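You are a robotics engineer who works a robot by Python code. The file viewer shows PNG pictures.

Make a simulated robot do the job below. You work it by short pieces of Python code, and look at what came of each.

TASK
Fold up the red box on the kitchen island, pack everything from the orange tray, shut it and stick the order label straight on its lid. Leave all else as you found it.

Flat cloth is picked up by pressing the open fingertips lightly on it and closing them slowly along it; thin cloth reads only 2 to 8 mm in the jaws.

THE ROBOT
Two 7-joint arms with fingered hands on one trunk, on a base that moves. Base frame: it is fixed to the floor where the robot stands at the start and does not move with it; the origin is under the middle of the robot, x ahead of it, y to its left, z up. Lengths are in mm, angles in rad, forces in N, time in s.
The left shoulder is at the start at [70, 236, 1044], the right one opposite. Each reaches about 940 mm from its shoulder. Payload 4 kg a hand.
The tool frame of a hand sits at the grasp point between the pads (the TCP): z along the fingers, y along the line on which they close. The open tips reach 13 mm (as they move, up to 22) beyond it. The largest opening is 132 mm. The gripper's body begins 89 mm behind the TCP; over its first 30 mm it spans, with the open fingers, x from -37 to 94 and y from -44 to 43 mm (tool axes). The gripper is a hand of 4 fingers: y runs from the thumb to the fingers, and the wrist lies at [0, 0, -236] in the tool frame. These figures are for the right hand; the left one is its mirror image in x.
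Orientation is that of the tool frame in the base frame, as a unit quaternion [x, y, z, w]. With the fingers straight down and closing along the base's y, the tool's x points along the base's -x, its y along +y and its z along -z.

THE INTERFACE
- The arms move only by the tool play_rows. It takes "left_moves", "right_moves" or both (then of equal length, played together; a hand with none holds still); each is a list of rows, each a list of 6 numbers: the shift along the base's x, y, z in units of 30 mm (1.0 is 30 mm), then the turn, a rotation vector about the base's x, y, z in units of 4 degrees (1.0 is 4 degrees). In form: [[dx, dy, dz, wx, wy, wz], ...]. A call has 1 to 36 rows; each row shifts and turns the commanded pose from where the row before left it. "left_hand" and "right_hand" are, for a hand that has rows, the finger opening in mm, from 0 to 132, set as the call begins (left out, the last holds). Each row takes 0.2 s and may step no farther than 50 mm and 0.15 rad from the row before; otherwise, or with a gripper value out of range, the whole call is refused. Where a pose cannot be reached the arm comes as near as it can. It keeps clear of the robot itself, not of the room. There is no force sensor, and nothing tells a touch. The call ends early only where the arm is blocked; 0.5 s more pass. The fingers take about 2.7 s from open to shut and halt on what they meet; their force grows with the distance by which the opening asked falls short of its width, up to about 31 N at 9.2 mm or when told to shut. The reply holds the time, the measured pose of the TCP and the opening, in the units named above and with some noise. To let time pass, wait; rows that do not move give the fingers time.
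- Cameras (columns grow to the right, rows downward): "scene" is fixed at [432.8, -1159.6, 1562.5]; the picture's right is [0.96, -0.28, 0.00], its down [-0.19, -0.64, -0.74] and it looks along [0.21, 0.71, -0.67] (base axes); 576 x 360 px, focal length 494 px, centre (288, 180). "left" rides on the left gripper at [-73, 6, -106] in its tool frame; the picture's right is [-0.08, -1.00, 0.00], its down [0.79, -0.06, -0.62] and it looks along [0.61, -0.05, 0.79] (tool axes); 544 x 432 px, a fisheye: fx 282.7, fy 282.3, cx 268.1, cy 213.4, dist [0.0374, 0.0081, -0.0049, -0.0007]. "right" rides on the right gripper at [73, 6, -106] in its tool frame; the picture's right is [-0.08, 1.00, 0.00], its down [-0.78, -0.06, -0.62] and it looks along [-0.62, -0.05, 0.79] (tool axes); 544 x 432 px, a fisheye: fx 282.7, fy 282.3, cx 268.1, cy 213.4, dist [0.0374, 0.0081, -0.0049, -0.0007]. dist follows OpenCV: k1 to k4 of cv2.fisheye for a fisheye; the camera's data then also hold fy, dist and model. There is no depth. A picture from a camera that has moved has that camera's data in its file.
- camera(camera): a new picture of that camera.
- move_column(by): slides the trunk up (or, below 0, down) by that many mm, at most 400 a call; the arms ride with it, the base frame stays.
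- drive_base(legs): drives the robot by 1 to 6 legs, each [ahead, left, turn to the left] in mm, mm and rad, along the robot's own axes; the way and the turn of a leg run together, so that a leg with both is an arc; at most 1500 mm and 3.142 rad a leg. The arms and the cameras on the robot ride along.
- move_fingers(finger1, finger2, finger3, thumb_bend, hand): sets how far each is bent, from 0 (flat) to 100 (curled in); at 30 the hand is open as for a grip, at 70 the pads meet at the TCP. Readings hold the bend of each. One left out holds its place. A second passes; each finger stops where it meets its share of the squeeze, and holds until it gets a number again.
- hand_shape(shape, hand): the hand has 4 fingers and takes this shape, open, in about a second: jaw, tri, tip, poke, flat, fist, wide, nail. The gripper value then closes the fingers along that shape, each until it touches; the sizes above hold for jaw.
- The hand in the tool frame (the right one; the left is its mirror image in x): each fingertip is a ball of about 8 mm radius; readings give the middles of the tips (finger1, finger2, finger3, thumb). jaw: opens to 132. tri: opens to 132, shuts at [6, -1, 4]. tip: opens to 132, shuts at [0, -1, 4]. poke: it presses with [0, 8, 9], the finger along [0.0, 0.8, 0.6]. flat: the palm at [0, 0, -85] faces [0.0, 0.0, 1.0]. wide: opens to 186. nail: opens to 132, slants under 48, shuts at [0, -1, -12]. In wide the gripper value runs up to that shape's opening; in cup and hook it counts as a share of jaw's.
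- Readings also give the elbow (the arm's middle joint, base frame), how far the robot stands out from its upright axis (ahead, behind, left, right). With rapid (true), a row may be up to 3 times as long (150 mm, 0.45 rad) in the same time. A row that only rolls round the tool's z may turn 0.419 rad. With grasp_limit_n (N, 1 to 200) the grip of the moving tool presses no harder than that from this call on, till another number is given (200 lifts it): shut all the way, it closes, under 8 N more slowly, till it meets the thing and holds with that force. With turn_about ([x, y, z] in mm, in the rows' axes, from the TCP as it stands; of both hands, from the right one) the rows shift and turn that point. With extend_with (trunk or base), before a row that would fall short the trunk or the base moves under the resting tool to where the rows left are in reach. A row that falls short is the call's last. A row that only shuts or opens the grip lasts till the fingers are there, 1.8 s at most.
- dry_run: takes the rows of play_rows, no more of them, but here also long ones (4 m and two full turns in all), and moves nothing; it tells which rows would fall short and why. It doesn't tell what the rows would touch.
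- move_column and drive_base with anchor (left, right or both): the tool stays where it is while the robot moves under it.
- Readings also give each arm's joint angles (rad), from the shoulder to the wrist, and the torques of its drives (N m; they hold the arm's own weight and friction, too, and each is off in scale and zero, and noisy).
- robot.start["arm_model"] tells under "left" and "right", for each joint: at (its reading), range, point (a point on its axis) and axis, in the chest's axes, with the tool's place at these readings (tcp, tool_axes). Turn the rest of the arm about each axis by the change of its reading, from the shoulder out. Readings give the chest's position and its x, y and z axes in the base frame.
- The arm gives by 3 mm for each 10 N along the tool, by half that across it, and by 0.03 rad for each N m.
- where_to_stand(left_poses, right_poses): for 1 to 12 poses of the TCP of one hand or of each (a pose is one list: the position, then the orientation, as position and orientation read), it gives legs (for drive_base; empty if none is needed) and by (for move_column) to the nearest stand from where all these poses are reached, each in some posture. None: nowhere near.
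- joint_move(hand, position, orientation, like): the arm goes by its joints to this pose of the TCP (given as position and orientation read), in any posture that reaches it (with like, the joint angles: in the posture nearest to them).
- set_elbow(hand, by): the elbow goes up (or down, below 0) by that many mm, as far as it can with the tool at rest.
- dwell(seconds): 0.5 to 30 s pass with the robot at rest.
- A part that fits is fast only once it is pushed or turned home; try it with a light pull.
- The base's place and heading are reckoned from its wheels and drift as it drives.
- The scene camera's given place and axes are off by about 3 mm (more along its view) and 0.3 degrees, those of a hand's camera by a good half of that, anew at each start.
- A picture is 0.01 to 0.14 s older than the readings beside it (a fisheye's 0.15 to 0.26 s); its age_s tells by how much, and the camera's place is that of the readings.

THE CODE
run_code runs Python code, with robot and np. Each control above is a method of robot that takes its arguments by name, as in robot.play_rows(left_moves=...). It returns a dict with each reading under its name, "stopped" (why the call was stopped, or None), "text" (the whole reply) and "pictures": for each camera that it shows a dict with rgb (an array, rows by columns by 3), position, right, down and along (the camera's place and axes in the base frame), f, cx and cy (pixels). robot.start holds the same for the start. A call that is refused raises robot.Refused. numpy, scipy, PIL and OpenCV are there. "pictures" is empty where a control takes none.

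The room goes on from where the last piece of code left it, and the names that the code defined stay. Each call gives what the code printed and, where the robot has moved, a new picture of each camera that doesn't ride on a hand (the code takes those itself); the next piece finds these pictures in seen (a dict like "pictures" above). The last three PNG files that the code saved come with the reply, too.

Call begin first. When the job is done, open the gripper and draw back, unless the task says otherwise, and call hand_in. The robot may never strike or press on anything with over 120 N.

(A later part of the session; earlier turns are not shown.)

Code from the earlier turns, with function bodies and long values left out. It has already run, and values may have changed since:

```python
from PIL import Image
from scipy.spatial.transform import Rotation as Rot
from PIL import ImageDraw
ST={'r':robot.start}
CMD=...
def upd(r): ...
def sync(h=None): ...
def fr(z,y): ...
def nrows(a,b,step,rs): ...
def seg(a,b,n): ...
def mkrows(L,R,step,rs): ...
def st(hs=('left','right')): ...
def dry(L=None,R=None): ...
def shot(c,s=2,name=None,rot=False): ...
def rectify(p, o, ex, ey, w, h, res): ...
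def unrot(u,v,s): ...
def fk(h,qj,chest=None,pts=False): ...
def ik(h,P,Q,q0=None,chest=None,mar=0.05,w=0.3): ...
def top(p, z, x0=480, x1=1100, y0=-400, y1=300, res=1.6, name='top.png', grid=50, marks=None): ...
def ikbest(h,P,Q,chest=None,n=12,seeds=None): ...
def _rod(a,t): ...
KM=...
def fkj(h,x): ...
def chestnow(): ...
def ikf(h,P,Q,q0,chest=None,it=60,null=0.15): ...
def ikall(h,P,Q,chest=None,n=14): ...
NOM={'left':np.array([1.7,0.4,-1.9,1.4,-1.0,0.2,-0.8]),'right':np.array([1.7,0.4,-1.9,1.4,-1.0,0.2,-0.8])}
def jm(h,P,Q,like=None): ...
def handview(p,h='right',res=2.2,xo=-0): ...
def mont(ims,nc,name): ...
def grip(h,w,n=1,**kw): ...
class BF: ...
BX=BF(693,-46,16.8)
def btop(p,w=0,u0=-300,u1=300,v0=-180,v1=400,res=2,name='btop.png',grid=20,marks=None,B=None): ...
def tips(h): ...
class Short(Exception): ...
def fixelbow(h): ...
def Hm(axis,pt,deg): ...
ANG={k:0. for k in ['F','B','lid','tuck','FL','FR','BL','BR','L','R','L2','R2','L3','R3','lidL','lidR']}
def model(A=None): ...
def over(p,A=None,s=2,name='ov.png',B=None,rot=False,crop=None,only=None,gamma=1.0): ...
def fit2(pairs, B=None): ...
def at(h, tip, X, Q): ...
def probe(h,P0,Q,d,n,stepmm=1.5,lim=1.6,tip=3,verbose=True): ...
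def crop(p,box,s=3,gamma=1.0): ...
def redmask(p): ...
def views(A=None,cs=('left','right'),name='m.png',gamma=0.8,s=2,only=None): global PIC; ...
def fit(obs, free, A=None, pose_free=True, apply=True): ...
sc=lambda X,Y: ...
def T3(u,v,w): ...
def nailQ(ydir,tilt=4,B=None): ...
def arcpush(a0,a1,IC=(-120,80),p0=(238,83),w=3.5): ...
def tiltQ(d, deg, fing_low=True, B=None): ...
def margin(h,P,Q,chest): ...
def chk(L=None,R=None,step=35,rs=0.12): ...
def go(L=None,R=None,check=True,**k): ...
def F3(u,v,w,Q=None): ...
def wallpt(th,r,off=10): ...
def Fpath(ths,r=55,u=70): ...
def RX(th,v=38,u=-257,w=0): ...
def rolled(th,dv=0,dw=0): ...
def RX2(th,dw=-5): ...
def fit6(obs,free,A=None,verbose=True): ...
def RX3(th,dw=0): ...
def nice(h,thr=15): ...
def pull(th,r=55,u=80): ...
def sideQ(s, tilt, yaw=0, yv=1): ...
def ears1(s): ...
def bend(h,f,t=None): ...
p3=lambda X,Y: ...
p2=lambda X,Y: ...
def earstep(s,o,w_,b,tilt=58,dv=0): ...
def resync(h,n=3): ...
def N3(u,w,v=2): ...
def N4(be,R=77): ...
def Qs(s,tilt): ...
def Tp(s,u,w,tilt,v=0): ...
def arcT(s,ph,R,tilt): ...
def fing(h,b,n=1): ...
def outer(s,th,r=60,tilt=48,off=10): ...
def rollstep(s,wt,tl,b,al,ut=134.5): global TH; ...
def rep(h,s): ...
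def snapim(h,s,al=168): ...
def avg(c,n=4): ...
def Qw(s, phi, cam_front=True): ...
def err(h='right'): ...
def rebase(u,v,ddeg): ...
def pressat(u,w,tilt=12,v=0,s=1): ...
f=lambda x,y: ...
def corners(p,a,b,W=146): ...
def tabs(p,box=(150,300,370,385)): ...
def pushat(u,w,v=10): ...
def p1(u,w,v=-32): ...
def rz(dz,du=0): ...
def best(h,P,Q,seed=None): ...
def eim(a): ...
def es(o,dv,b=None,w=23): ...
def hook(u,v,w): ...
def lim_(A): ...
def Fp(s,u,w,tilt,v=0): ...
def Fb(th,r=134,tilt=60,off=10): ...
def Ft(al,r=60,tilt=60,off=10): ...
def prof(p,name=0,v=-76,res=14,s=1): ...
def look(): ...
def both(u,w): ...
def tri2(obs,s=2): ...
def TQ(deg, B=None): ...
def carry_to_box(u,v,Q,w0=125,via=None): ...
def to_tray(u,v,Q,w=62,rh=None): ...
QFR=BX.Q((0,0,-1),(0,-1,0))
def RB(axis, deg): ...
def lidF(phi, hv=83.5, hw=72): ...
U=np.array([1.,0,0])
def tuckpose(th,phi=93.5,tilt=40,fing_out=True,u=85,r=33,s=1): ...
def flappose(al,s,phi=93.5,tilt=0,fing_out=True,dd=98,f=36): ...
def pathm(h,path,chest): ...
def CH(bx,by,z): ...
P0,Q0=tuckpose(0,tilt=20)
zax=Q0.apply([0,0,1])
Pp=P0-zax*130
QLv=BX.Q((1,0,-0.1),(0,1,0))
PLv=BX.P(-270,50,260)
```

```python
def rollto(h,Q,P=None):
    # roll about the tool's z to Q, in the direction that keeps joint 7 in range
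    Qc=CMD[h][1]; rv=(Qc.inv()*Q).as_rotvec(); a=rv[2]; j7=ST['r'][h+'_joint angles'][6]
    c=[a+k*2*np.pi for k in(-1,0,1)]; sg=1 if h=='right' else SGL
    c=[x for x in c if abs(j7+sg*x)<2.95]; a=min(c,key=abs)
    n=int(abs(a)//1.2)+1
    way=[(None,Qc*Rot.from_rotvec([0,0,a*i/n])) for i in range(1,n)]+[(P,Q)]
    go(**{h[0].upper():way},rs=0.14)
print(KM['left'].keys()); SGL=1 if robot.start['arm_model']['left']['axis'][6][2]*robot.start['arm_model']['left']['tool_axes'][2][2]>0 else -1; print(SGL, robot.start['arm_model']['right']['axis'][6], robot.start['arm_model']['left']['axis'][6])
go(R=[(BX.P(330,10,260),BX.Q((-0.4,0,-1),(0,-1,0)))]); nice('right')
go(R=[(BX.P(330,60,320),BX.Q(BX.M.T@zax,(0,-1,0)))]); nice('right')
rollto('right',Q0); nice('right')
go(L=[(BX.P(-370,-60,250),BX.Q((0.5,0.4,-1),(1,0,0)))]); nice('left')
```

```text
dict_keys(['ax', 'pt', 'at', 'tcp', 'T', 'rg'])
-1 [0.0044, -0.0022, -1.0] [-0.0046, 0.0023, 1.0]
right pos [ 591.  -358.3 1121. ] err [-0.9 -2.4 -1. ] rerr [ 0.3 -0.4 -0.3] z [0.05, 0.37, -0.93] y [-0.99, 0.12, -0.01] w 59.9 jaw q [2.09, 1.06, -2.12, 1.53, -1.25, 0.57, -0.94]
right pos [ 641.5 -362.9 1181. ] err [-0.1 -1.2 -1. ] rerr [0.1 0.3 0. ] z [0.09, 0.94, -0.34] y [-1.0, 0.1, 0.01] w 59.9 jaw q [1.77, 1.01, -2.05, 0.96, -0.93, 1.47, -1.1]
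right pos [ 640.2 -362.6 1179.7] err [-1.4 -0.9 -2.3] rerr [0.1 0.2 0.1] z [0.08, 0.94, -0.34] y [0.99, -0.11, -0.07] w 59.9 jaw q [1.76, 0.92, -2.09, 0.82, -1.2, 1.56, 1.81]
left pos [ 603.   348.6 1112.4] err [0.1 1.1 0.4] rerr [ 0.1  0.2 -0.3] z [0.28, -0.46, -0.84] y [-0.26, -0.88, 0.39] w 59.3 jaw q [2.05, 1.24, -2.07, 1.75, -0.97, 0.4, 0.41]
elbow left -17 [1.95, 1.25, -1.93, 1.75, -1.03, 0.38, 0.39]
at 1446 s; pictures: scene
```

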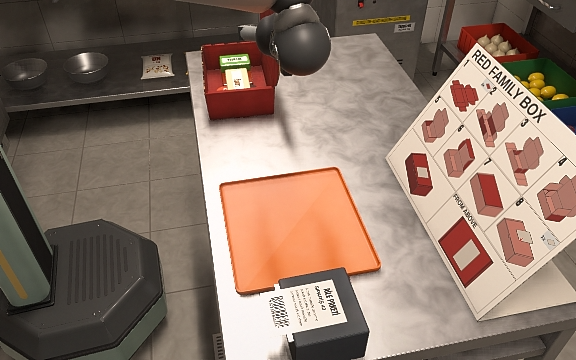

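```python
zl=np.array([1,0.45,-0.1]);
go(L=[(BX.P(-320,-20,255),BX.Q(zl,(0,-1,0.6)))]); nice('left')
QLv=BX.Q(zl,(-0.45,1,0)); 
rollto('left',QLv); nice('left')
go(L=[(BX.P(-255,-10,240),QLv)],R=[(Pp,Q0)],lh=132,rh=50); nice('right')
views(cs=('left','right'))
```

```text
left pos [ 635.9  295.4 1116.6] err [-0.9  2.2 -0.4] rerr [-0.2  0.1 -0.3] z [0.3, -0.95, -0.09] y [-0.8, -0.3, 0.52] w 59.3 jaw q [1.25, 1.21, -1.74, 1.42, 0.23, 1.06, 0.32]
left pos [ 634.9  295.8 1116.6] err [-1.9  2.6 -0.4] rerr [0.1 0.1 0.2] z [0.31, -0.95, -0.09] y [0.95, 0.31, -0.0] w 59.3 jaw q [0.91, 1.2, -1.17, 1.42, -0.28, 1.04, 2.58]
elbow left -27 [0.75, 1.14, -0.87, 1.39, -0.59, 1.01, 2.38]
left pos [ 637.   230.5 1102.1] err [-2.3  3.   0.1] rerr [ 0.2  0.2 -0.1] z [0.3, -0.95, -0.1] y [0.95, 0.3, -0.0] w 131.3 jaw q [0.68, 1.07, -0.83, 1.5, -0.54, 0.85, 2.41]
right pos [ 692.6 -249.4 1168.3] err [-0.2 -1.2 -0.3] rerr [0.3 0.  0.4] z [0.08, 0.94, -0.34] y [0.99, -0.11, -0.06] w 49.0 jaw q [1.5, 0.84, -1.5, 0.91, -1.19, 1.15, 2.03]
at 1456 s; pictures: scene, ov_left.png, ov_right.png
```

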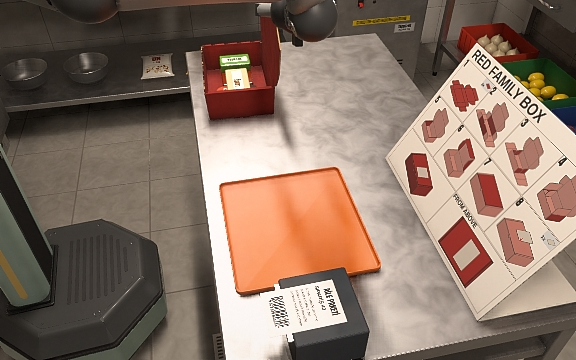

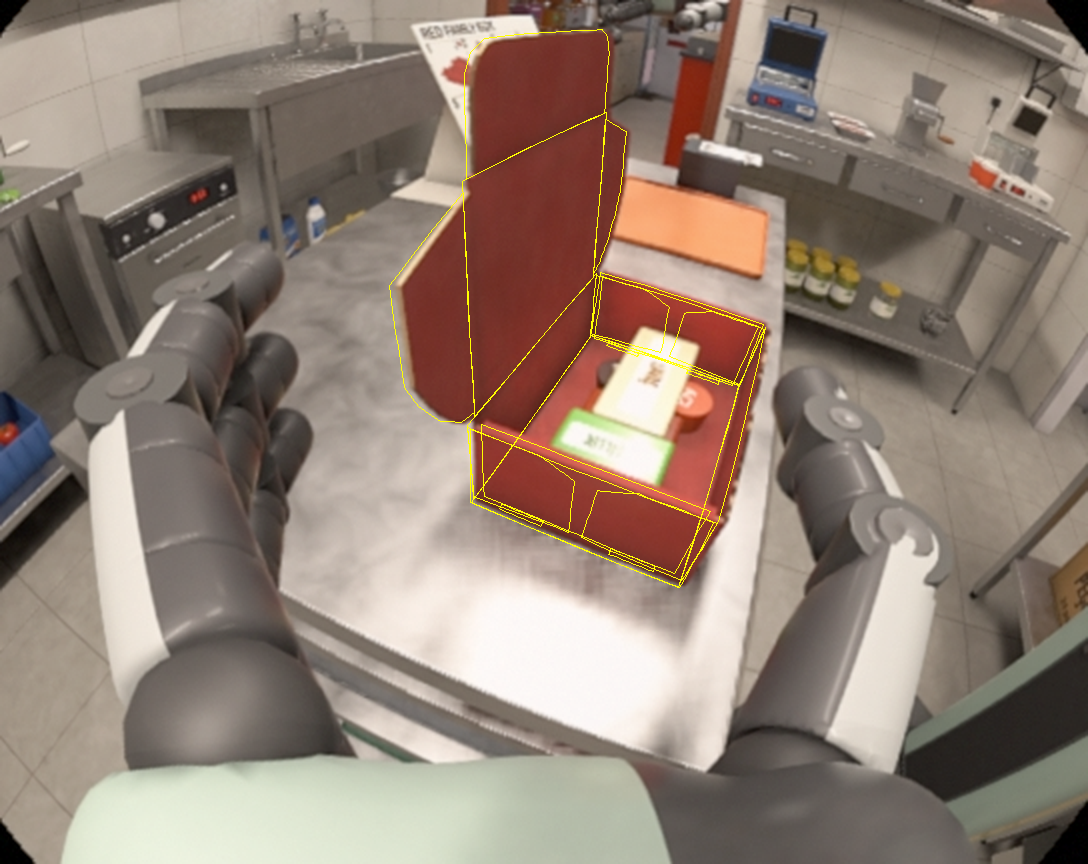

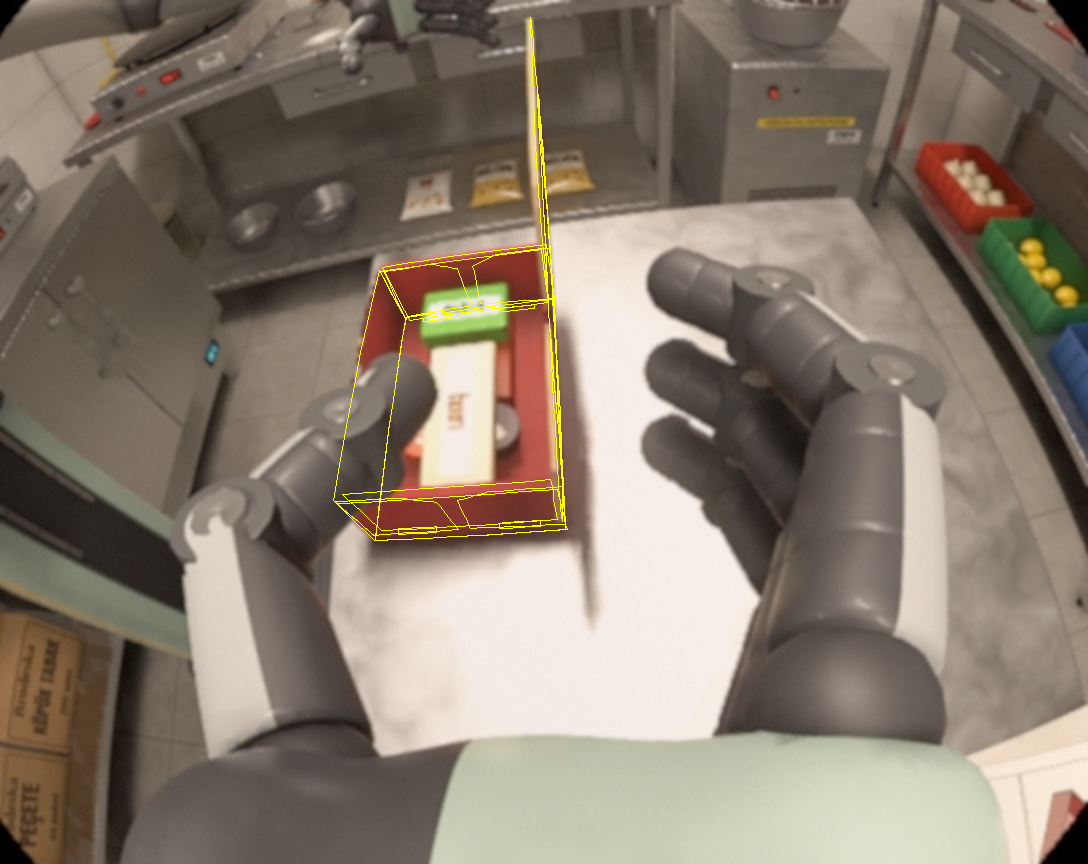

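```python
pl=avg('left',3); pr=avg('right',3)
def side(p,u,v0=-120,v1=160,w0=-10,w1=320,res=3,name=None,grid=20,gamma=0.8):
    # plane u=const seen from the right (v to the right)
    a=rectify(p,BX.P(u,v0,w1),BX.v,np.array([0,0,-1.]),v1-v0,w1-w0,res);a=(255*(a/255.)**gamma).astype(np.uint8)
    im=Image.fromarray(a);d=ImageDraw.Draw(im)
    for w in range(int(np.ceil(w0/grid))*grid,int(w1)+1,grid):
        Y=(w1-w)*res;d.text((2,Y-5),str(w),fill=(0,255,255))
        for v in range(int(np.ceil(v0/grid))*grid,int(v1)+1,grid):
            X=(v-v0)*res;d.line([X-1,Y,X+1,Y],fill=(0,255,255));d.line([X,Y-1,X,Y+1],fill=(0,255,255))
    for v in range(int(np.ceil(v0/grid))*grid,int(v1)+1,grid): d.text(((v-v0)*res-8,2),str(v),fill=(0,255,255))
    if name: im.save(name)
    return im
mont([side(pl,-108,40,140,40,320),side(pl,-177,40,140,40,320),side(pr,108,40,140,40,320),side(pr,177,40,140,40,320)],4,'m.png')
a=btop(pl,w=74,u0=-150,u1=150,v0=-110,v1=110,res=2.2,name=None);b=btop(pr,w=74,u0=-150,u1=150,v0=-110,v1=110,res=2.2,name=None);mont([a,b],2,'m2.png')
```

```text
at 1456 s; pictures: m.png, m2.png
```

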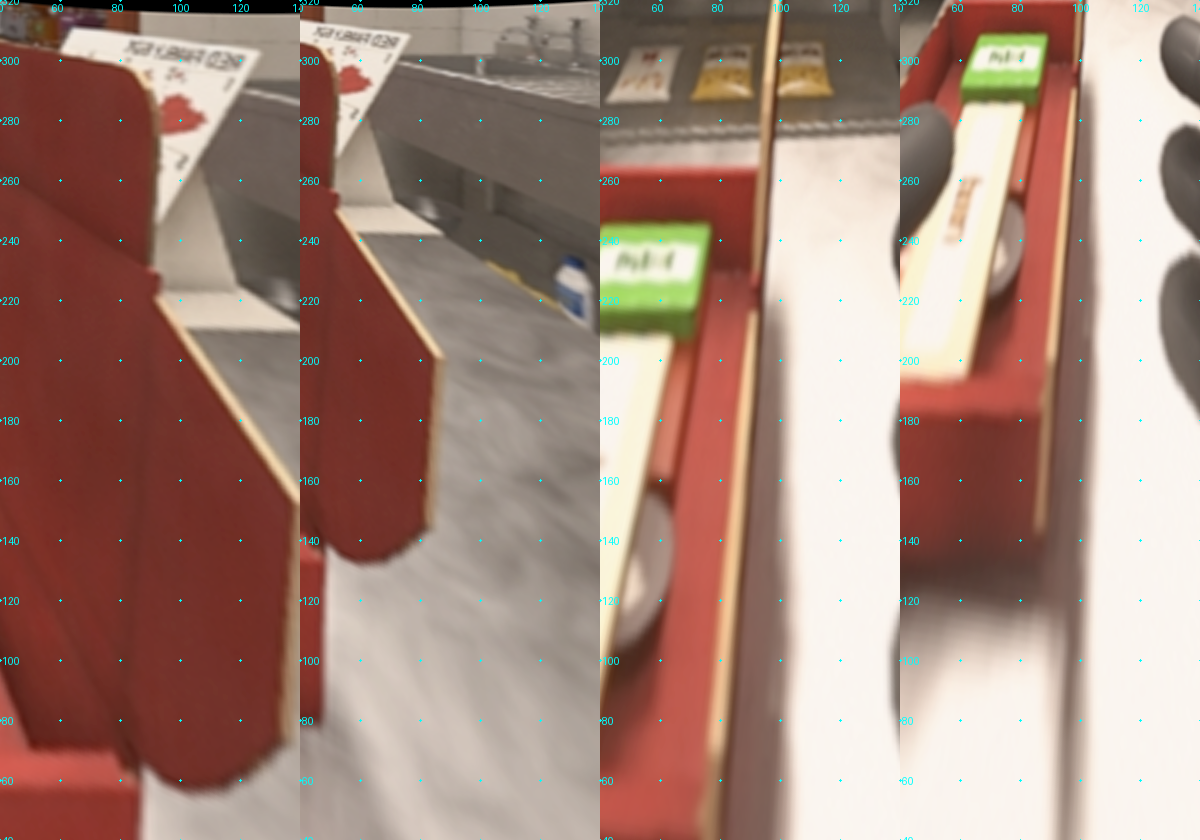

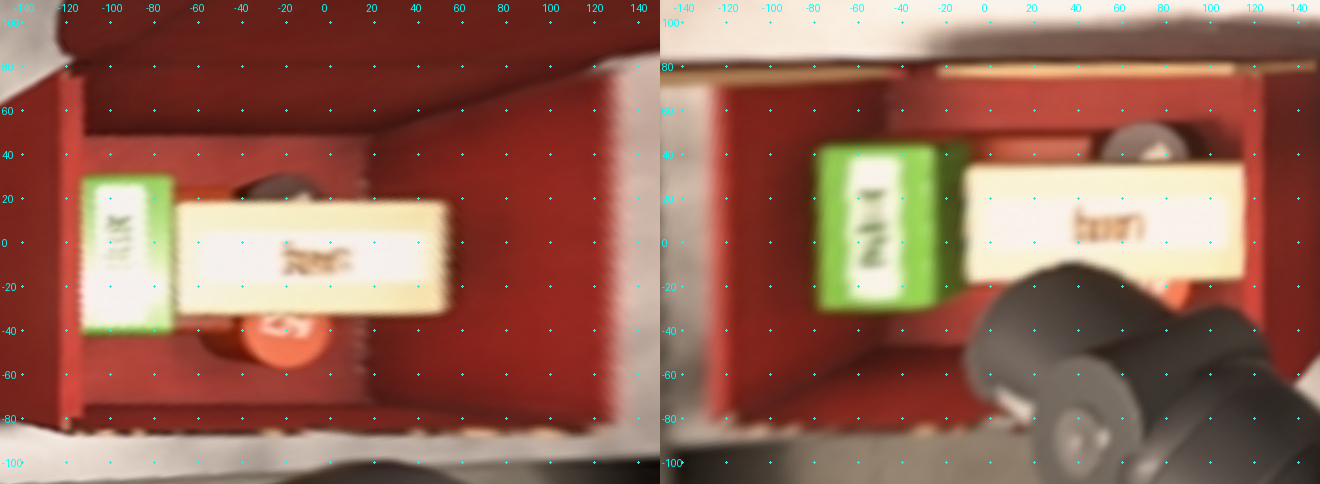

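```python
rebase(0,-2,0)
P0,Q0=tuckpose(0,tilt=20,phi=93.8)
go(R=[(P0-zax*50,Q0)],step=15,rh=40,quiet=True); go(R=[(P0,Q0)],step=10); nice('right')
print(np.round(BX.inv(tips('right')),1))
grip('right',0,6,grasp_limit_n=25); st(['right']); print(np.round(BX.inv(tips('right')),1))
views(cs=('left','right'),only=['lid','tuck'])
```

```text
BX [617.9 -26.7 862. ] -6.6
right pos [ 701.3 -126.2 1123.6] err [-1.9  0.2 -0.5] rerr [0.3 0.2 0.4] z [0.08, 0.94, -0.34] y [0.99, -0.11, -0.07] w 41.1 jaw q [1.23, 0.74, -1.15, 1.1, -1.05, 0.8, 2.22]
elbow right 20 [1.31, 0.78, -1.35, 1.17, -0.83, 0.88, 2.38]
[[ 77.1 123.4 279.3]
 [ 84.5 121.7 258.3]
 [ 92.5 120.  237. ]
 [ 87.   64.2 262.3]]
right pos [ 701.8 -126.6 1123.3] err [-1.4 -0.2 -0.8] rerr [-0.1  0.2  0.2] z [0.08, 0.94, -0.34] y [0.99, -0.11, -0.07] w 1.2 jaw q [1.31, 0.79, -1.34, 1.17, -0.83, 0.88, 2.38]
[[ 78.7 100.9 281.2]
 [ 85.3  98.6 259.8]
 [ 92.7  96.9 238.4]
 [ 88.3  83.9 261.2]]
at 1464 s; pictures: scene, ov_left.png, ov_right.png
```

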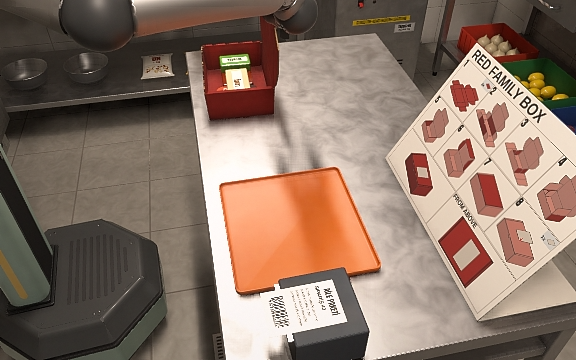

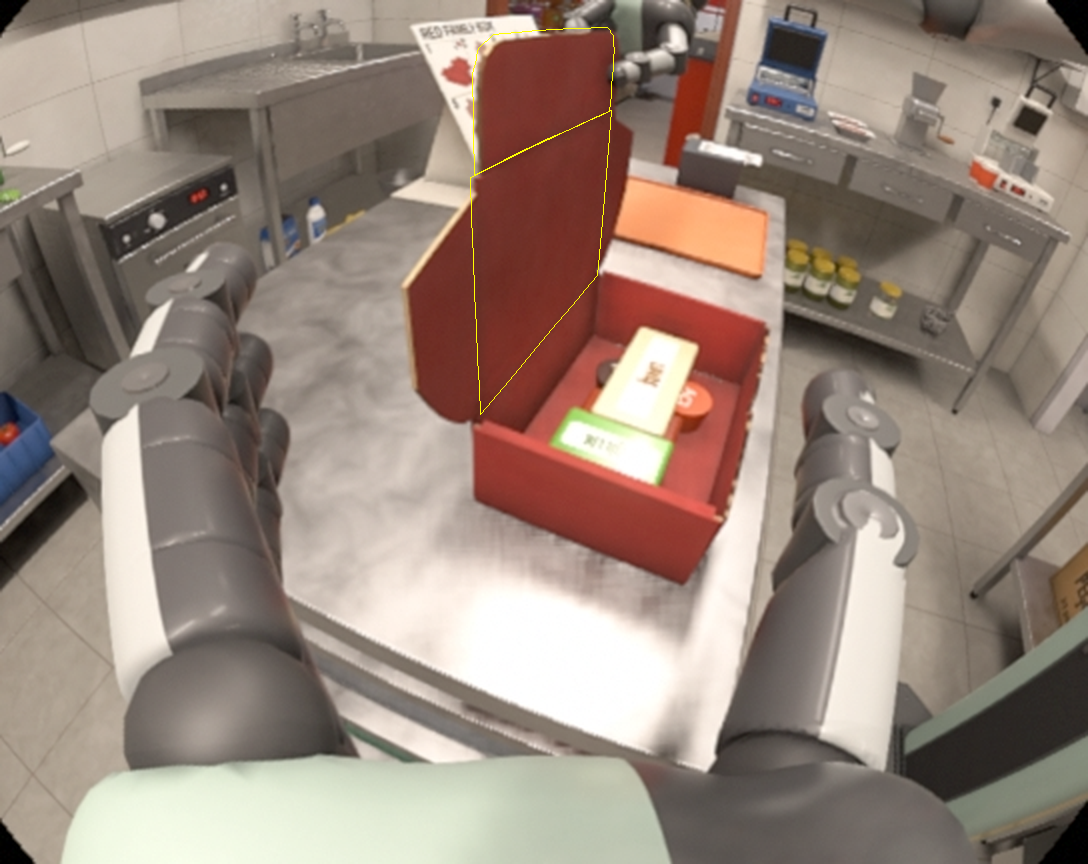

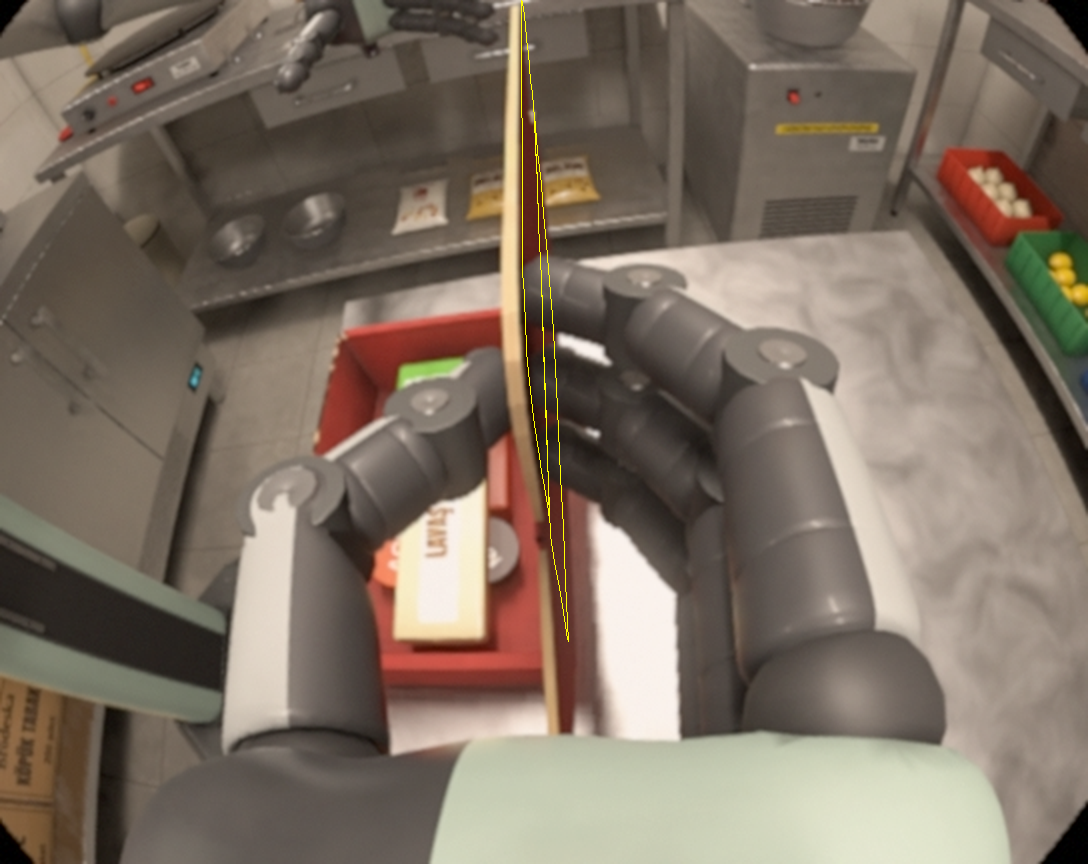

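```python
def orbit(P,Q,C,axis,deg):
    Rr=RB(axis,deg); return C+Rr.apply(P-C),Rr*Q
Ct=BX.P(0,89.5,228); PA,QA=CMD['right']
go(R=[orbit(PA,QA,Ct,(1,0,0),a) for a in np.arange(5,46,5)],rs=0.06)
print(np.round(BX.inv(tips('right')),1))
views({'lid':1.3,'tuck':45},cs=('left','right'),only=['lid','tuck','base','F'])
```

```text
right pos [ 675.2 -124.4 1120.9] err [-2.1 -1.   2.1] rerr [ 0.4  0.7 -0.1] z [0.33, 0.91, -0.25] y [0.75, -0.09, 0.65] w 1.2 jaw q [1.1, 1.03, -1.29, 1.63, -0.36, 0.55, 1.94]
[[ 78.5  61.2 279.2]
 [ 86.2  71.9 260.5]
 [ 93.9  83.5 241.9]
 [ 89.1  60.5 251.2]]
at 1468 s; pictures: scene, ov_left.png, ov_right.png
```

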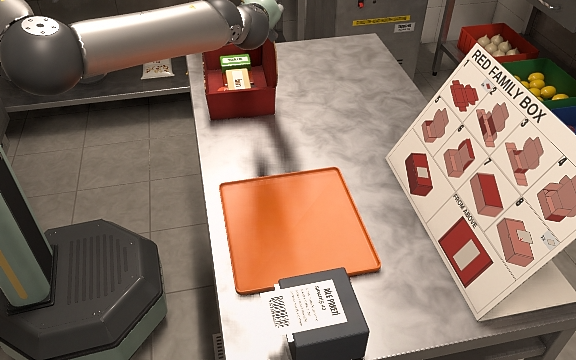

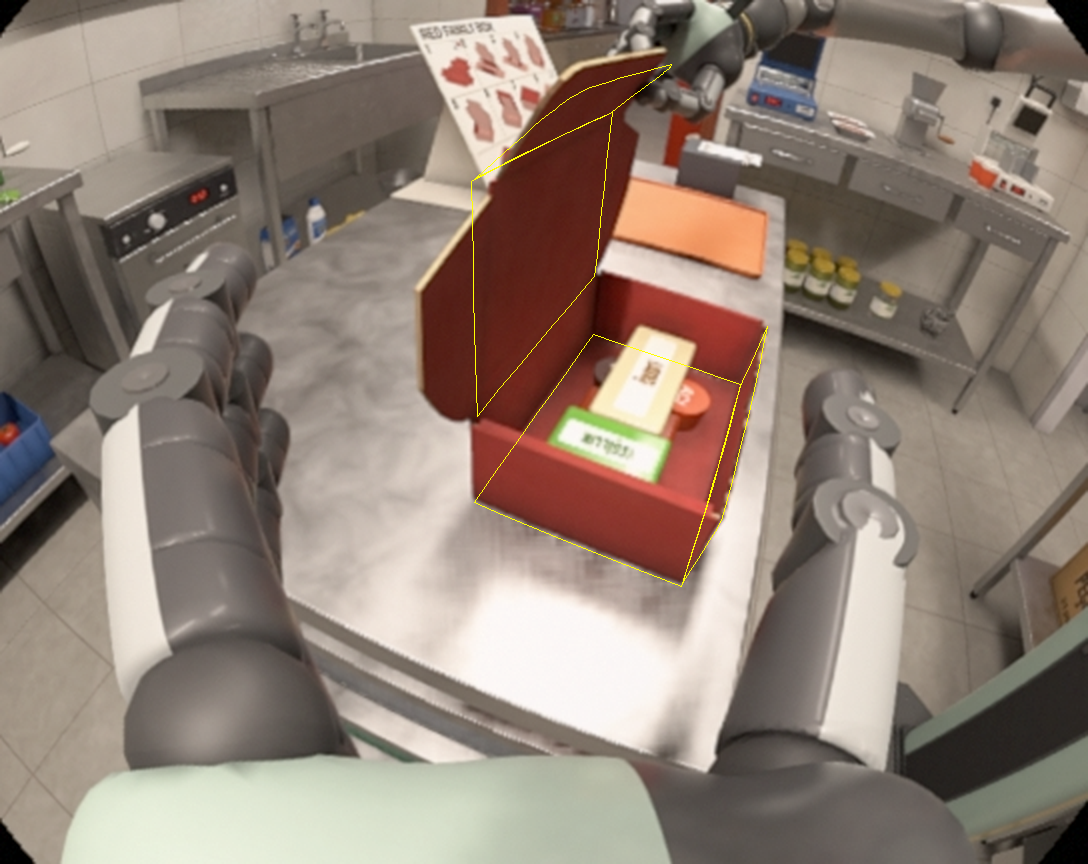

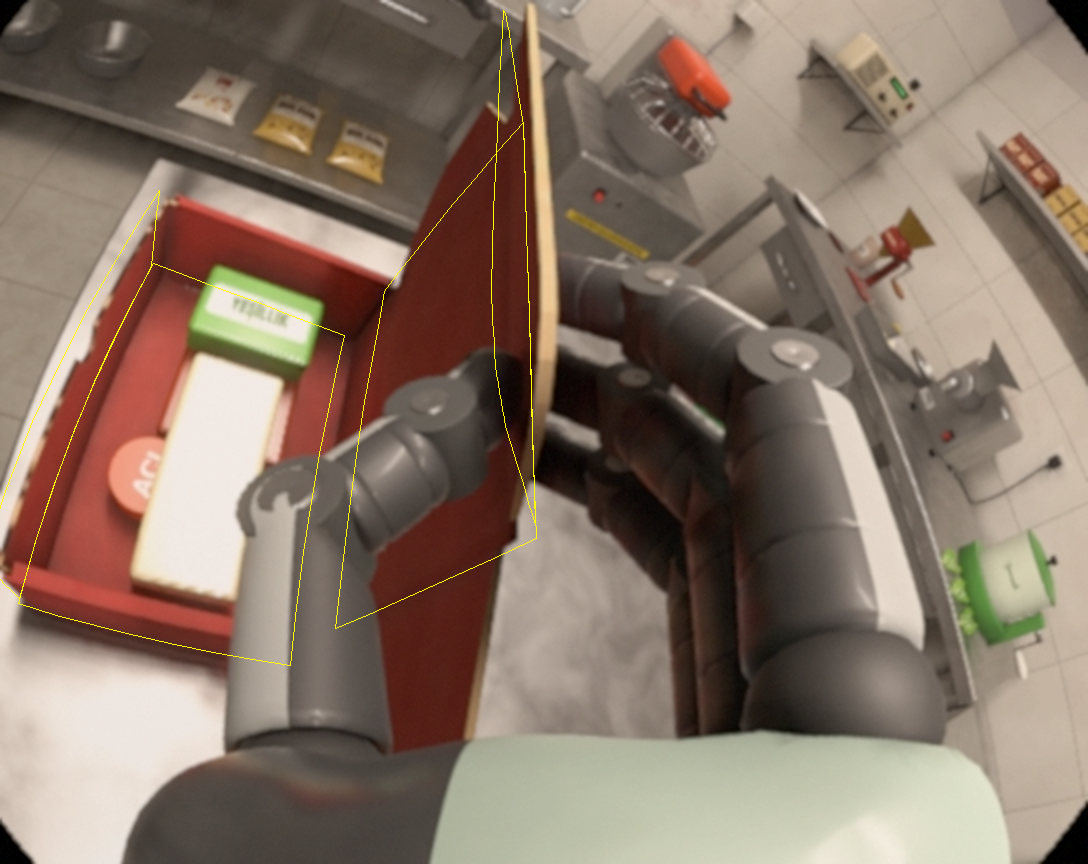

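```python
grip('right',0,3,grasp_limit_n=200); print(ST['r']['right_fingertips'])
go(R=[orbit(PA,QA,Ct,(1,0,0),a) for a in np.arange(50,81,5)],rs=0.06)
print(np.round(BX.inv(tips('right')),1),ST['r']['right_fingertips'])
views({'lid':4,'tuck':65},cs=('left','right'),only=['lid','tuck','base','F'])
```

```text
[[22.8, 7.9, 4.5], [0.3, 3.9, 4.4], [-22.3, -0.1, 4.1], [-0.4, -10.8, 1.5]]
right pos [ 663.1 -121.5 1103.9] err [-1.3  0.4  1.4] rerr [ 0.2  0.5 -0.2] z [0.44, 0.89, -0.08] y [0.24, -0.03, 0.97] w 1.1 jaw q [0.95, 1.07, -1.35, 1.7, 0.02, 0.49, 1.39]
[[ 77.1  38.7 254.3]
 [ 84.7  57.9 245.4]
 [ 92.5  78.7 238.1]
 [ 87.   54.  231.7]] [[22.5, 7.8, 4.4], [0.3, 3.9, 4.4], [-23.0, 2.0, 4.6], [-0.1, -10.3, 2.1]]
at 1472 s; pictures: scene, ov_left.png, ov_right.png
```

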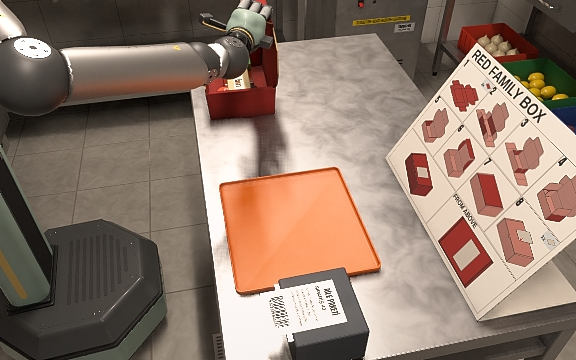

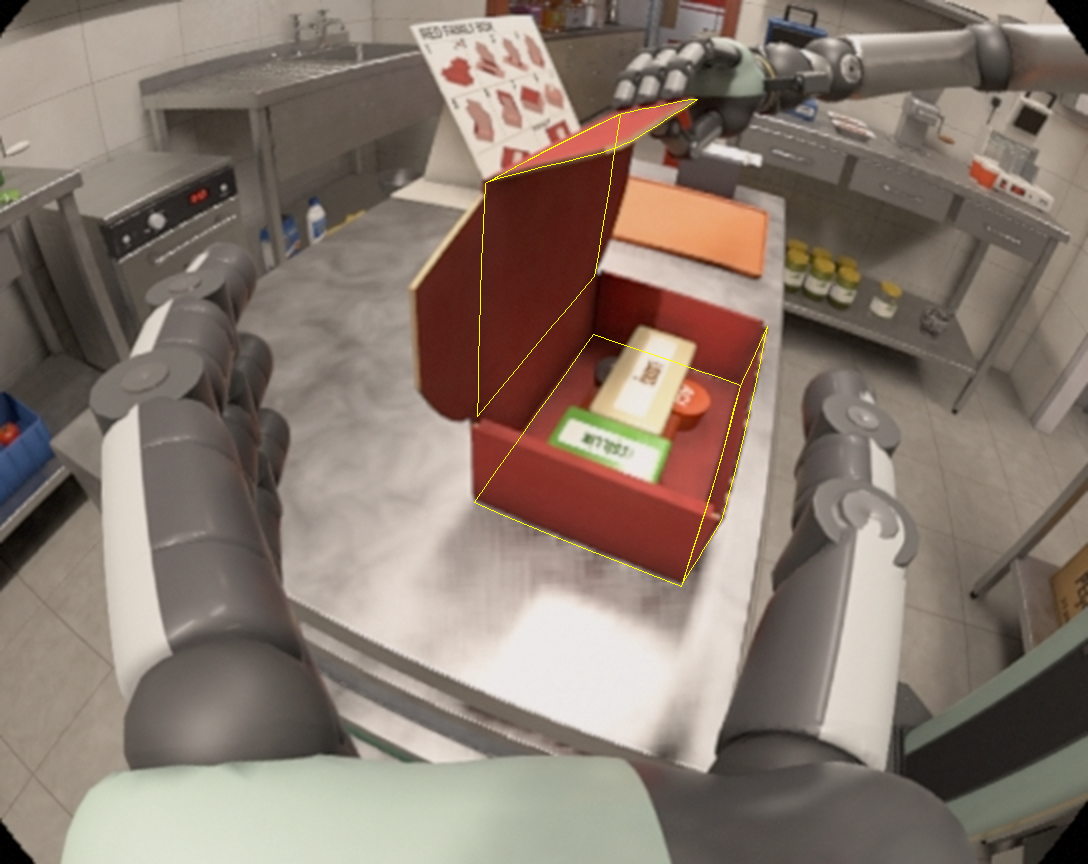

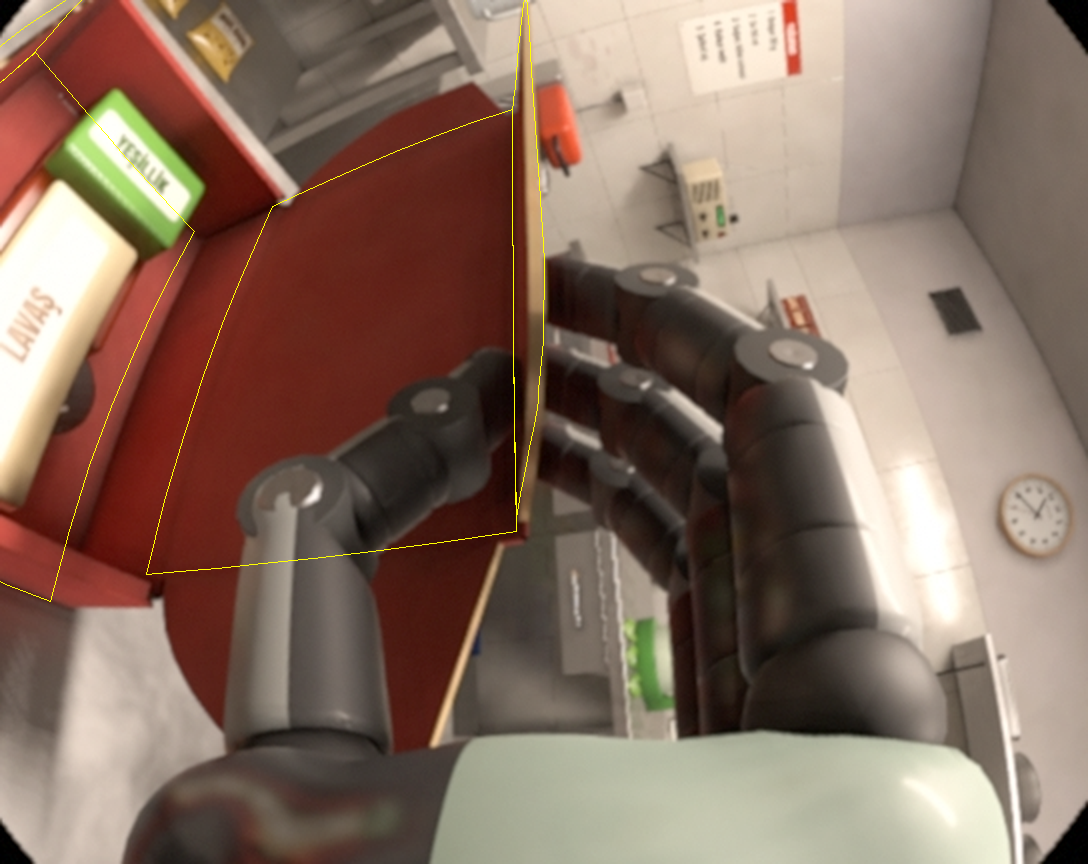

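```python
go(R=[orbit(PA,QA,Ct,(1,0,0),a) for a in (85,90,95,100,105,110)],rs=0.06)
print(np.round(BX.inv(tips('right')),1),ST['r']['right_fingertips'])
views({'lid':3,'tuck':97},cs=('left','right'),only=['lid','tuck','base','F'])
```

```text
right pos [ 661.3 -122.5 1084.5] err [-1.2 -0.8 -0.1] rerr [ 0.   0.3 -0.3] z [0.44, 0.89, 0.09] y [-0.27, 0.03, 0.96] w 1.0 jaw q [0.85, 0.99, -1.41, 1.57, 0.31, 0.63, 0.92]
[[ 79.   33.  222.1]
 [ 85.9  54.2 226.6]
 [ 93.   76.2 231.7]
 [ 88.2  57.7 212.8]] [[23.0, 5.4, 3.4], [0.3, 3.9, 4.4], [-23.3, 2.8, 5.6], [-0.1, -10.3, 2.1]]
at 1474 s; pictures: scene, ov_left.png, ov_right.png
```

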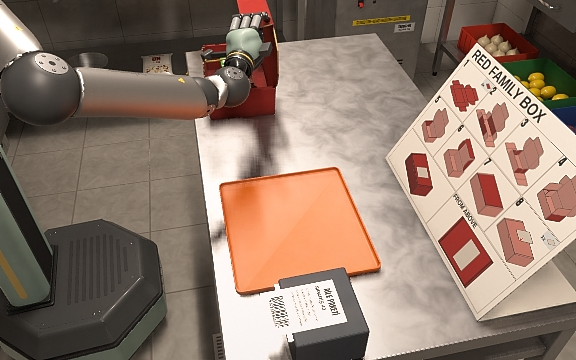

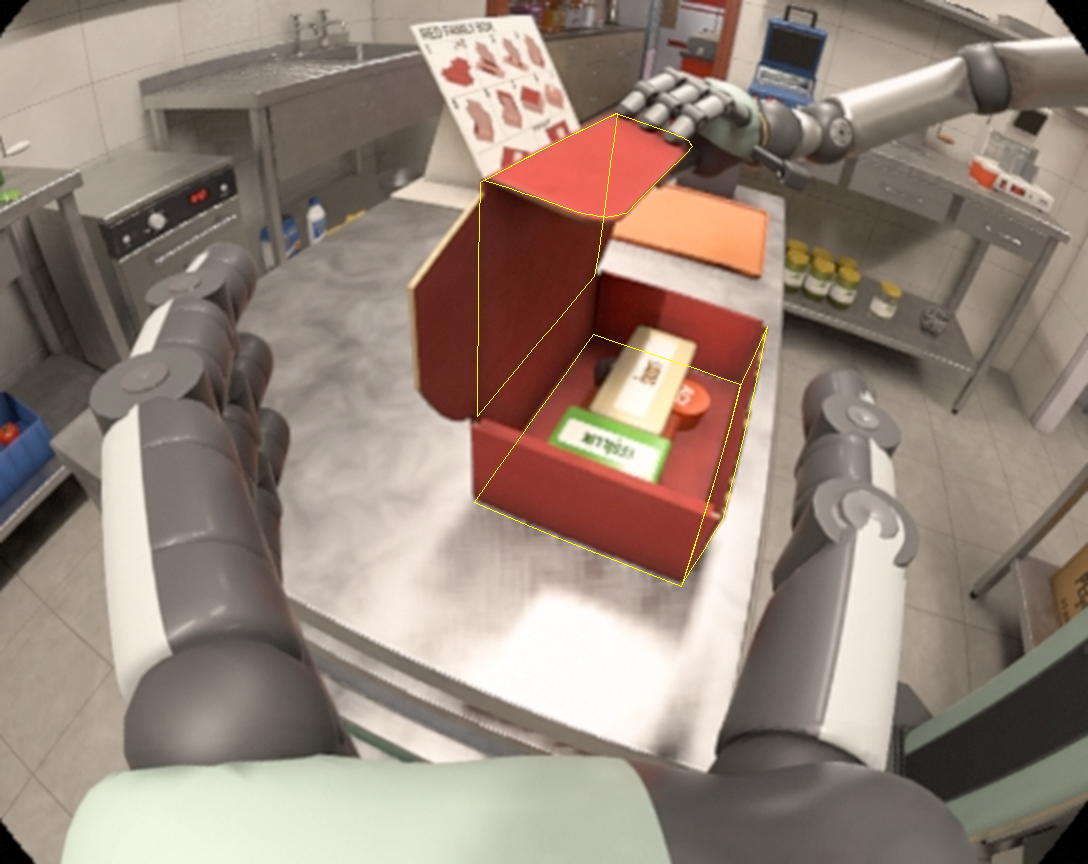

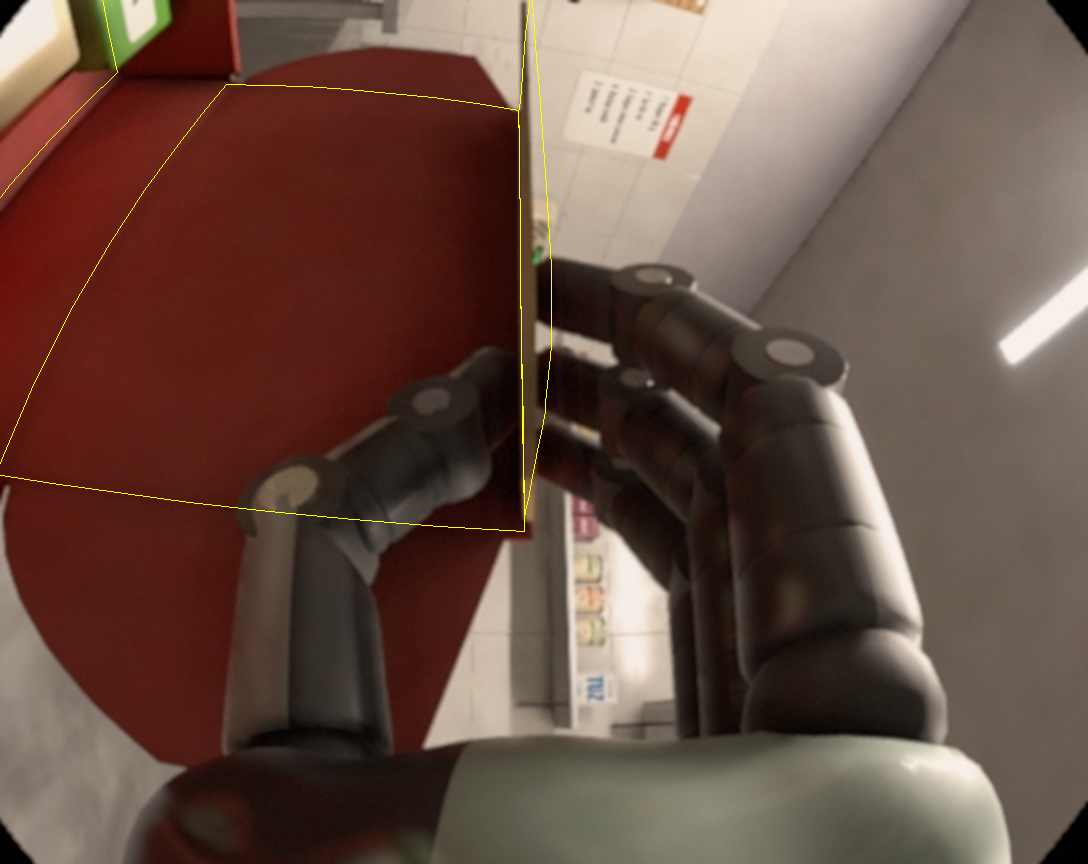

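```python
go(R=[orbit(PA,QA,Ct,(1,0,0),a) for a in (100,90,80,72)],rs=0.08)
print(ST['r']['right_fingertips'])
grip('right',36,4)
P,Q=CMD['right']; go(R=[(P+BX.D(100,-25,5),Q)],step=12)
views({'lid':1,'tuck':63},cs=('left','right'),only=['lid','tuck','base','F'])
```

```text
right pos [ 665.9 -123.1 1104.6] err [-0.5 -0.9 -2.2] rerr [-0.2  0.3 -0.3] z [0.43, 0.89, -0.13] y [0.37, -0.04, 0.93] w 1.2 jaw q [1.0, 1.08, -1.36, 1.7, -0.06, 0.48, 1.52]
[[22.5, 5.0, 3.2], [0.3, 3.9, 4.4], [-23.2, 3.7, 5.2], [-0.7, -11.3, 2.8]]
right pos [ 629.7 -219.4 1111.3] err [-0.4 -0.8 -0.5] rerr [-0.5  0.1 -0.1] z [0.42, 0.9, -0.14] y [0.37, -0.04, 0.93] w 35.6 jaw q [0.92, 1.28, -1.32, 1.71, -0.01, 0.68, 1.52]
at 1482 s; pictures: scene, ov_left.png, ov_right.png
```

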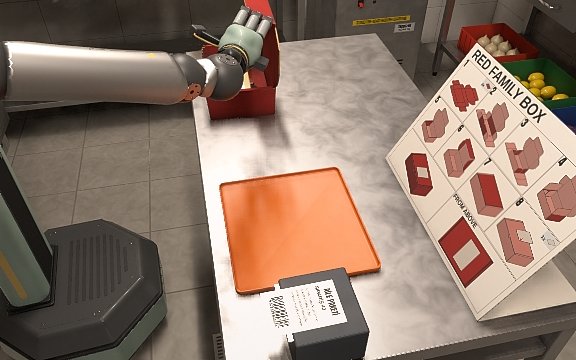

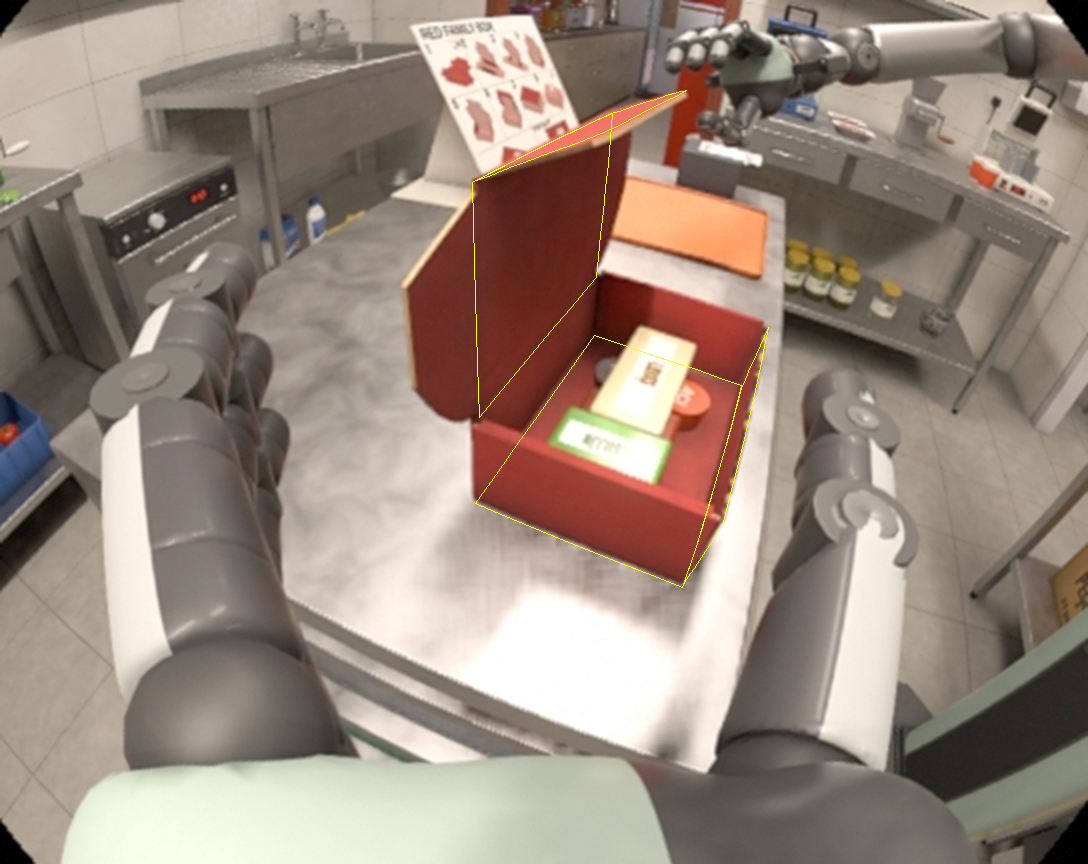

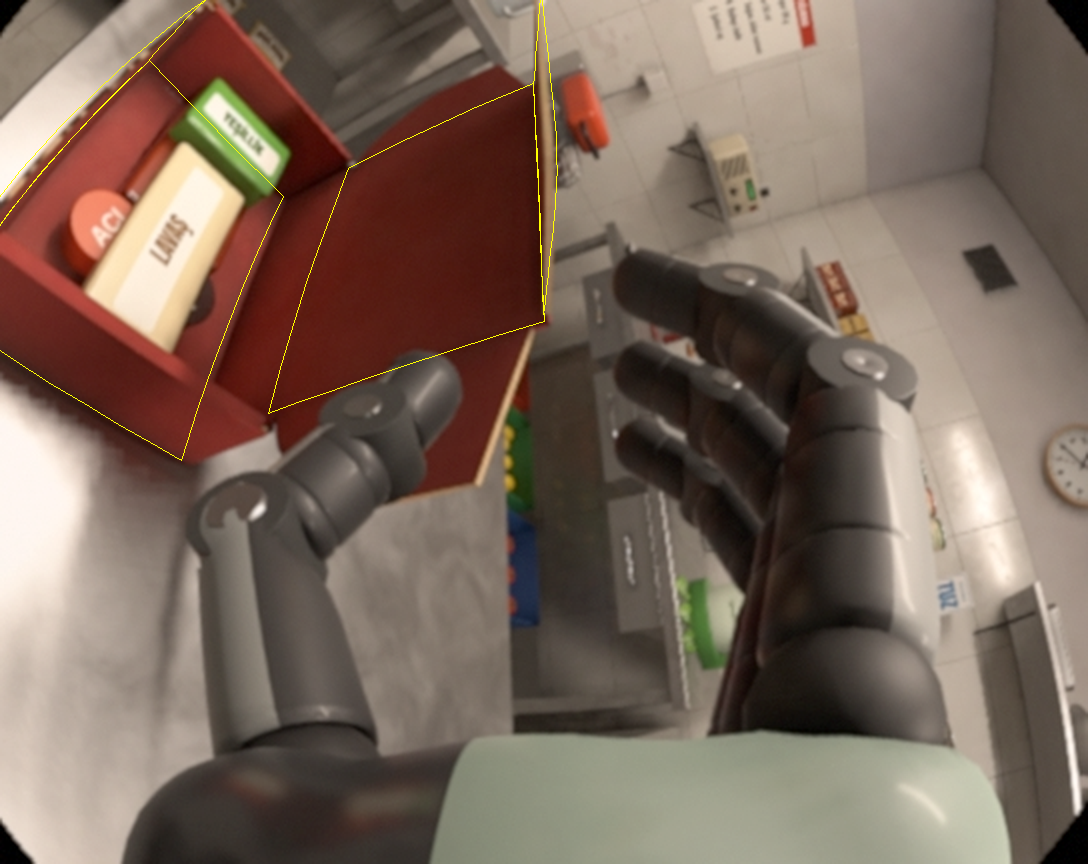

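```python
ANG['tuck']=63; ANG['lid']=1
rebase(0,1.5,0)
def flappose(al,psi,s,phi=92.5,dd=98,f=40,back=0):
    H,d,n=lidF(phi)
    def tm(a): a=np.radians(a);return s*U*np.cos(a)-n*np.sin(a), s*U*np.sin(a)+n*np.cos(a)
    t,m=tm(al);t2,m2=tm(psi);Q=BX.Q(-t2,m2)
    X=BX.P(*(H+d*dd+s*112*U+t*f+t*back))
    return X-Q.apply([0,-3.2,3.3]),Q
PSI=lambda a:18+a*0.58
for h,s in(('right',1),('left',-1)):
    ms,xs=pathm(h,[flappose(0,18,s,back=70)]+[flappose(a,PSI(a),s) for a in range(0,101,25)],chestnow());print(h,np.round(ms,2),np.round(xs[0],1),np.round(xs[-1],1))
PR_,QR_=flappose(0,18,1,back=70);PL_,QL_=flappose(0,18,-1,back=70)
go(R=[(BX.P(260,40,230),CMD['right'][1]),(PR_+BX.D(30,0,20),QR_),(PR_,QR_)],L=[(BX.P(-270,20,220),QLv),(PL_+BX.D(-30,0,20),QL_),(PL_,QL_)],lh=46,rh=46,step=25); nice('left');nice('right')
views(cs=('left','right'),only=['lid','tuck','base','F','lidL','lidR'])
```

```text
BX [619.4 -26.9 862. ] -6.6
right [0.8 0.8 0.7 0.7 0.6 0.6] [ 0.6  0.9 -0.8  1.1 -0.6  1.   2.3] [-0.1  0.4 -0.5  2.   0.4 -0.3  1.8]
left [0.6 0.7 0.7 0.7 0.7 0.7] [ 1.1  0.5 -1.4  0.6 -0.4  1.3  2.4] [ 0.1  0.4 -0.6  1.8  0.2 -0.3  1.9]
left pos [ 731.8  190.6 1031.9] err [-2.8  3.2  0.1] rerr [0.1 0.3 0.1] z [0.2, -0.98, -0.02] y [0.98, 0.2, -0.05] w 45.8 jaw q [1.08, 0.55, -1.36, 0.57, -0.56, 1.34, 2.24]
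right pos [ 681.9 -262.8 1029.6] err [-0.7 -0.9 -2.2] rerr [0.  0.2 0.3] z [0.41, 0.91, -0.01] y [0.91, -0.41, -0.04] w 45.3 jaw q [0.7, 0.97, -1.04, 1.16, -0.22, 1.03, 2.5]
at 1486 s; pictures: scene, ov_left.png, ov_right.png
```

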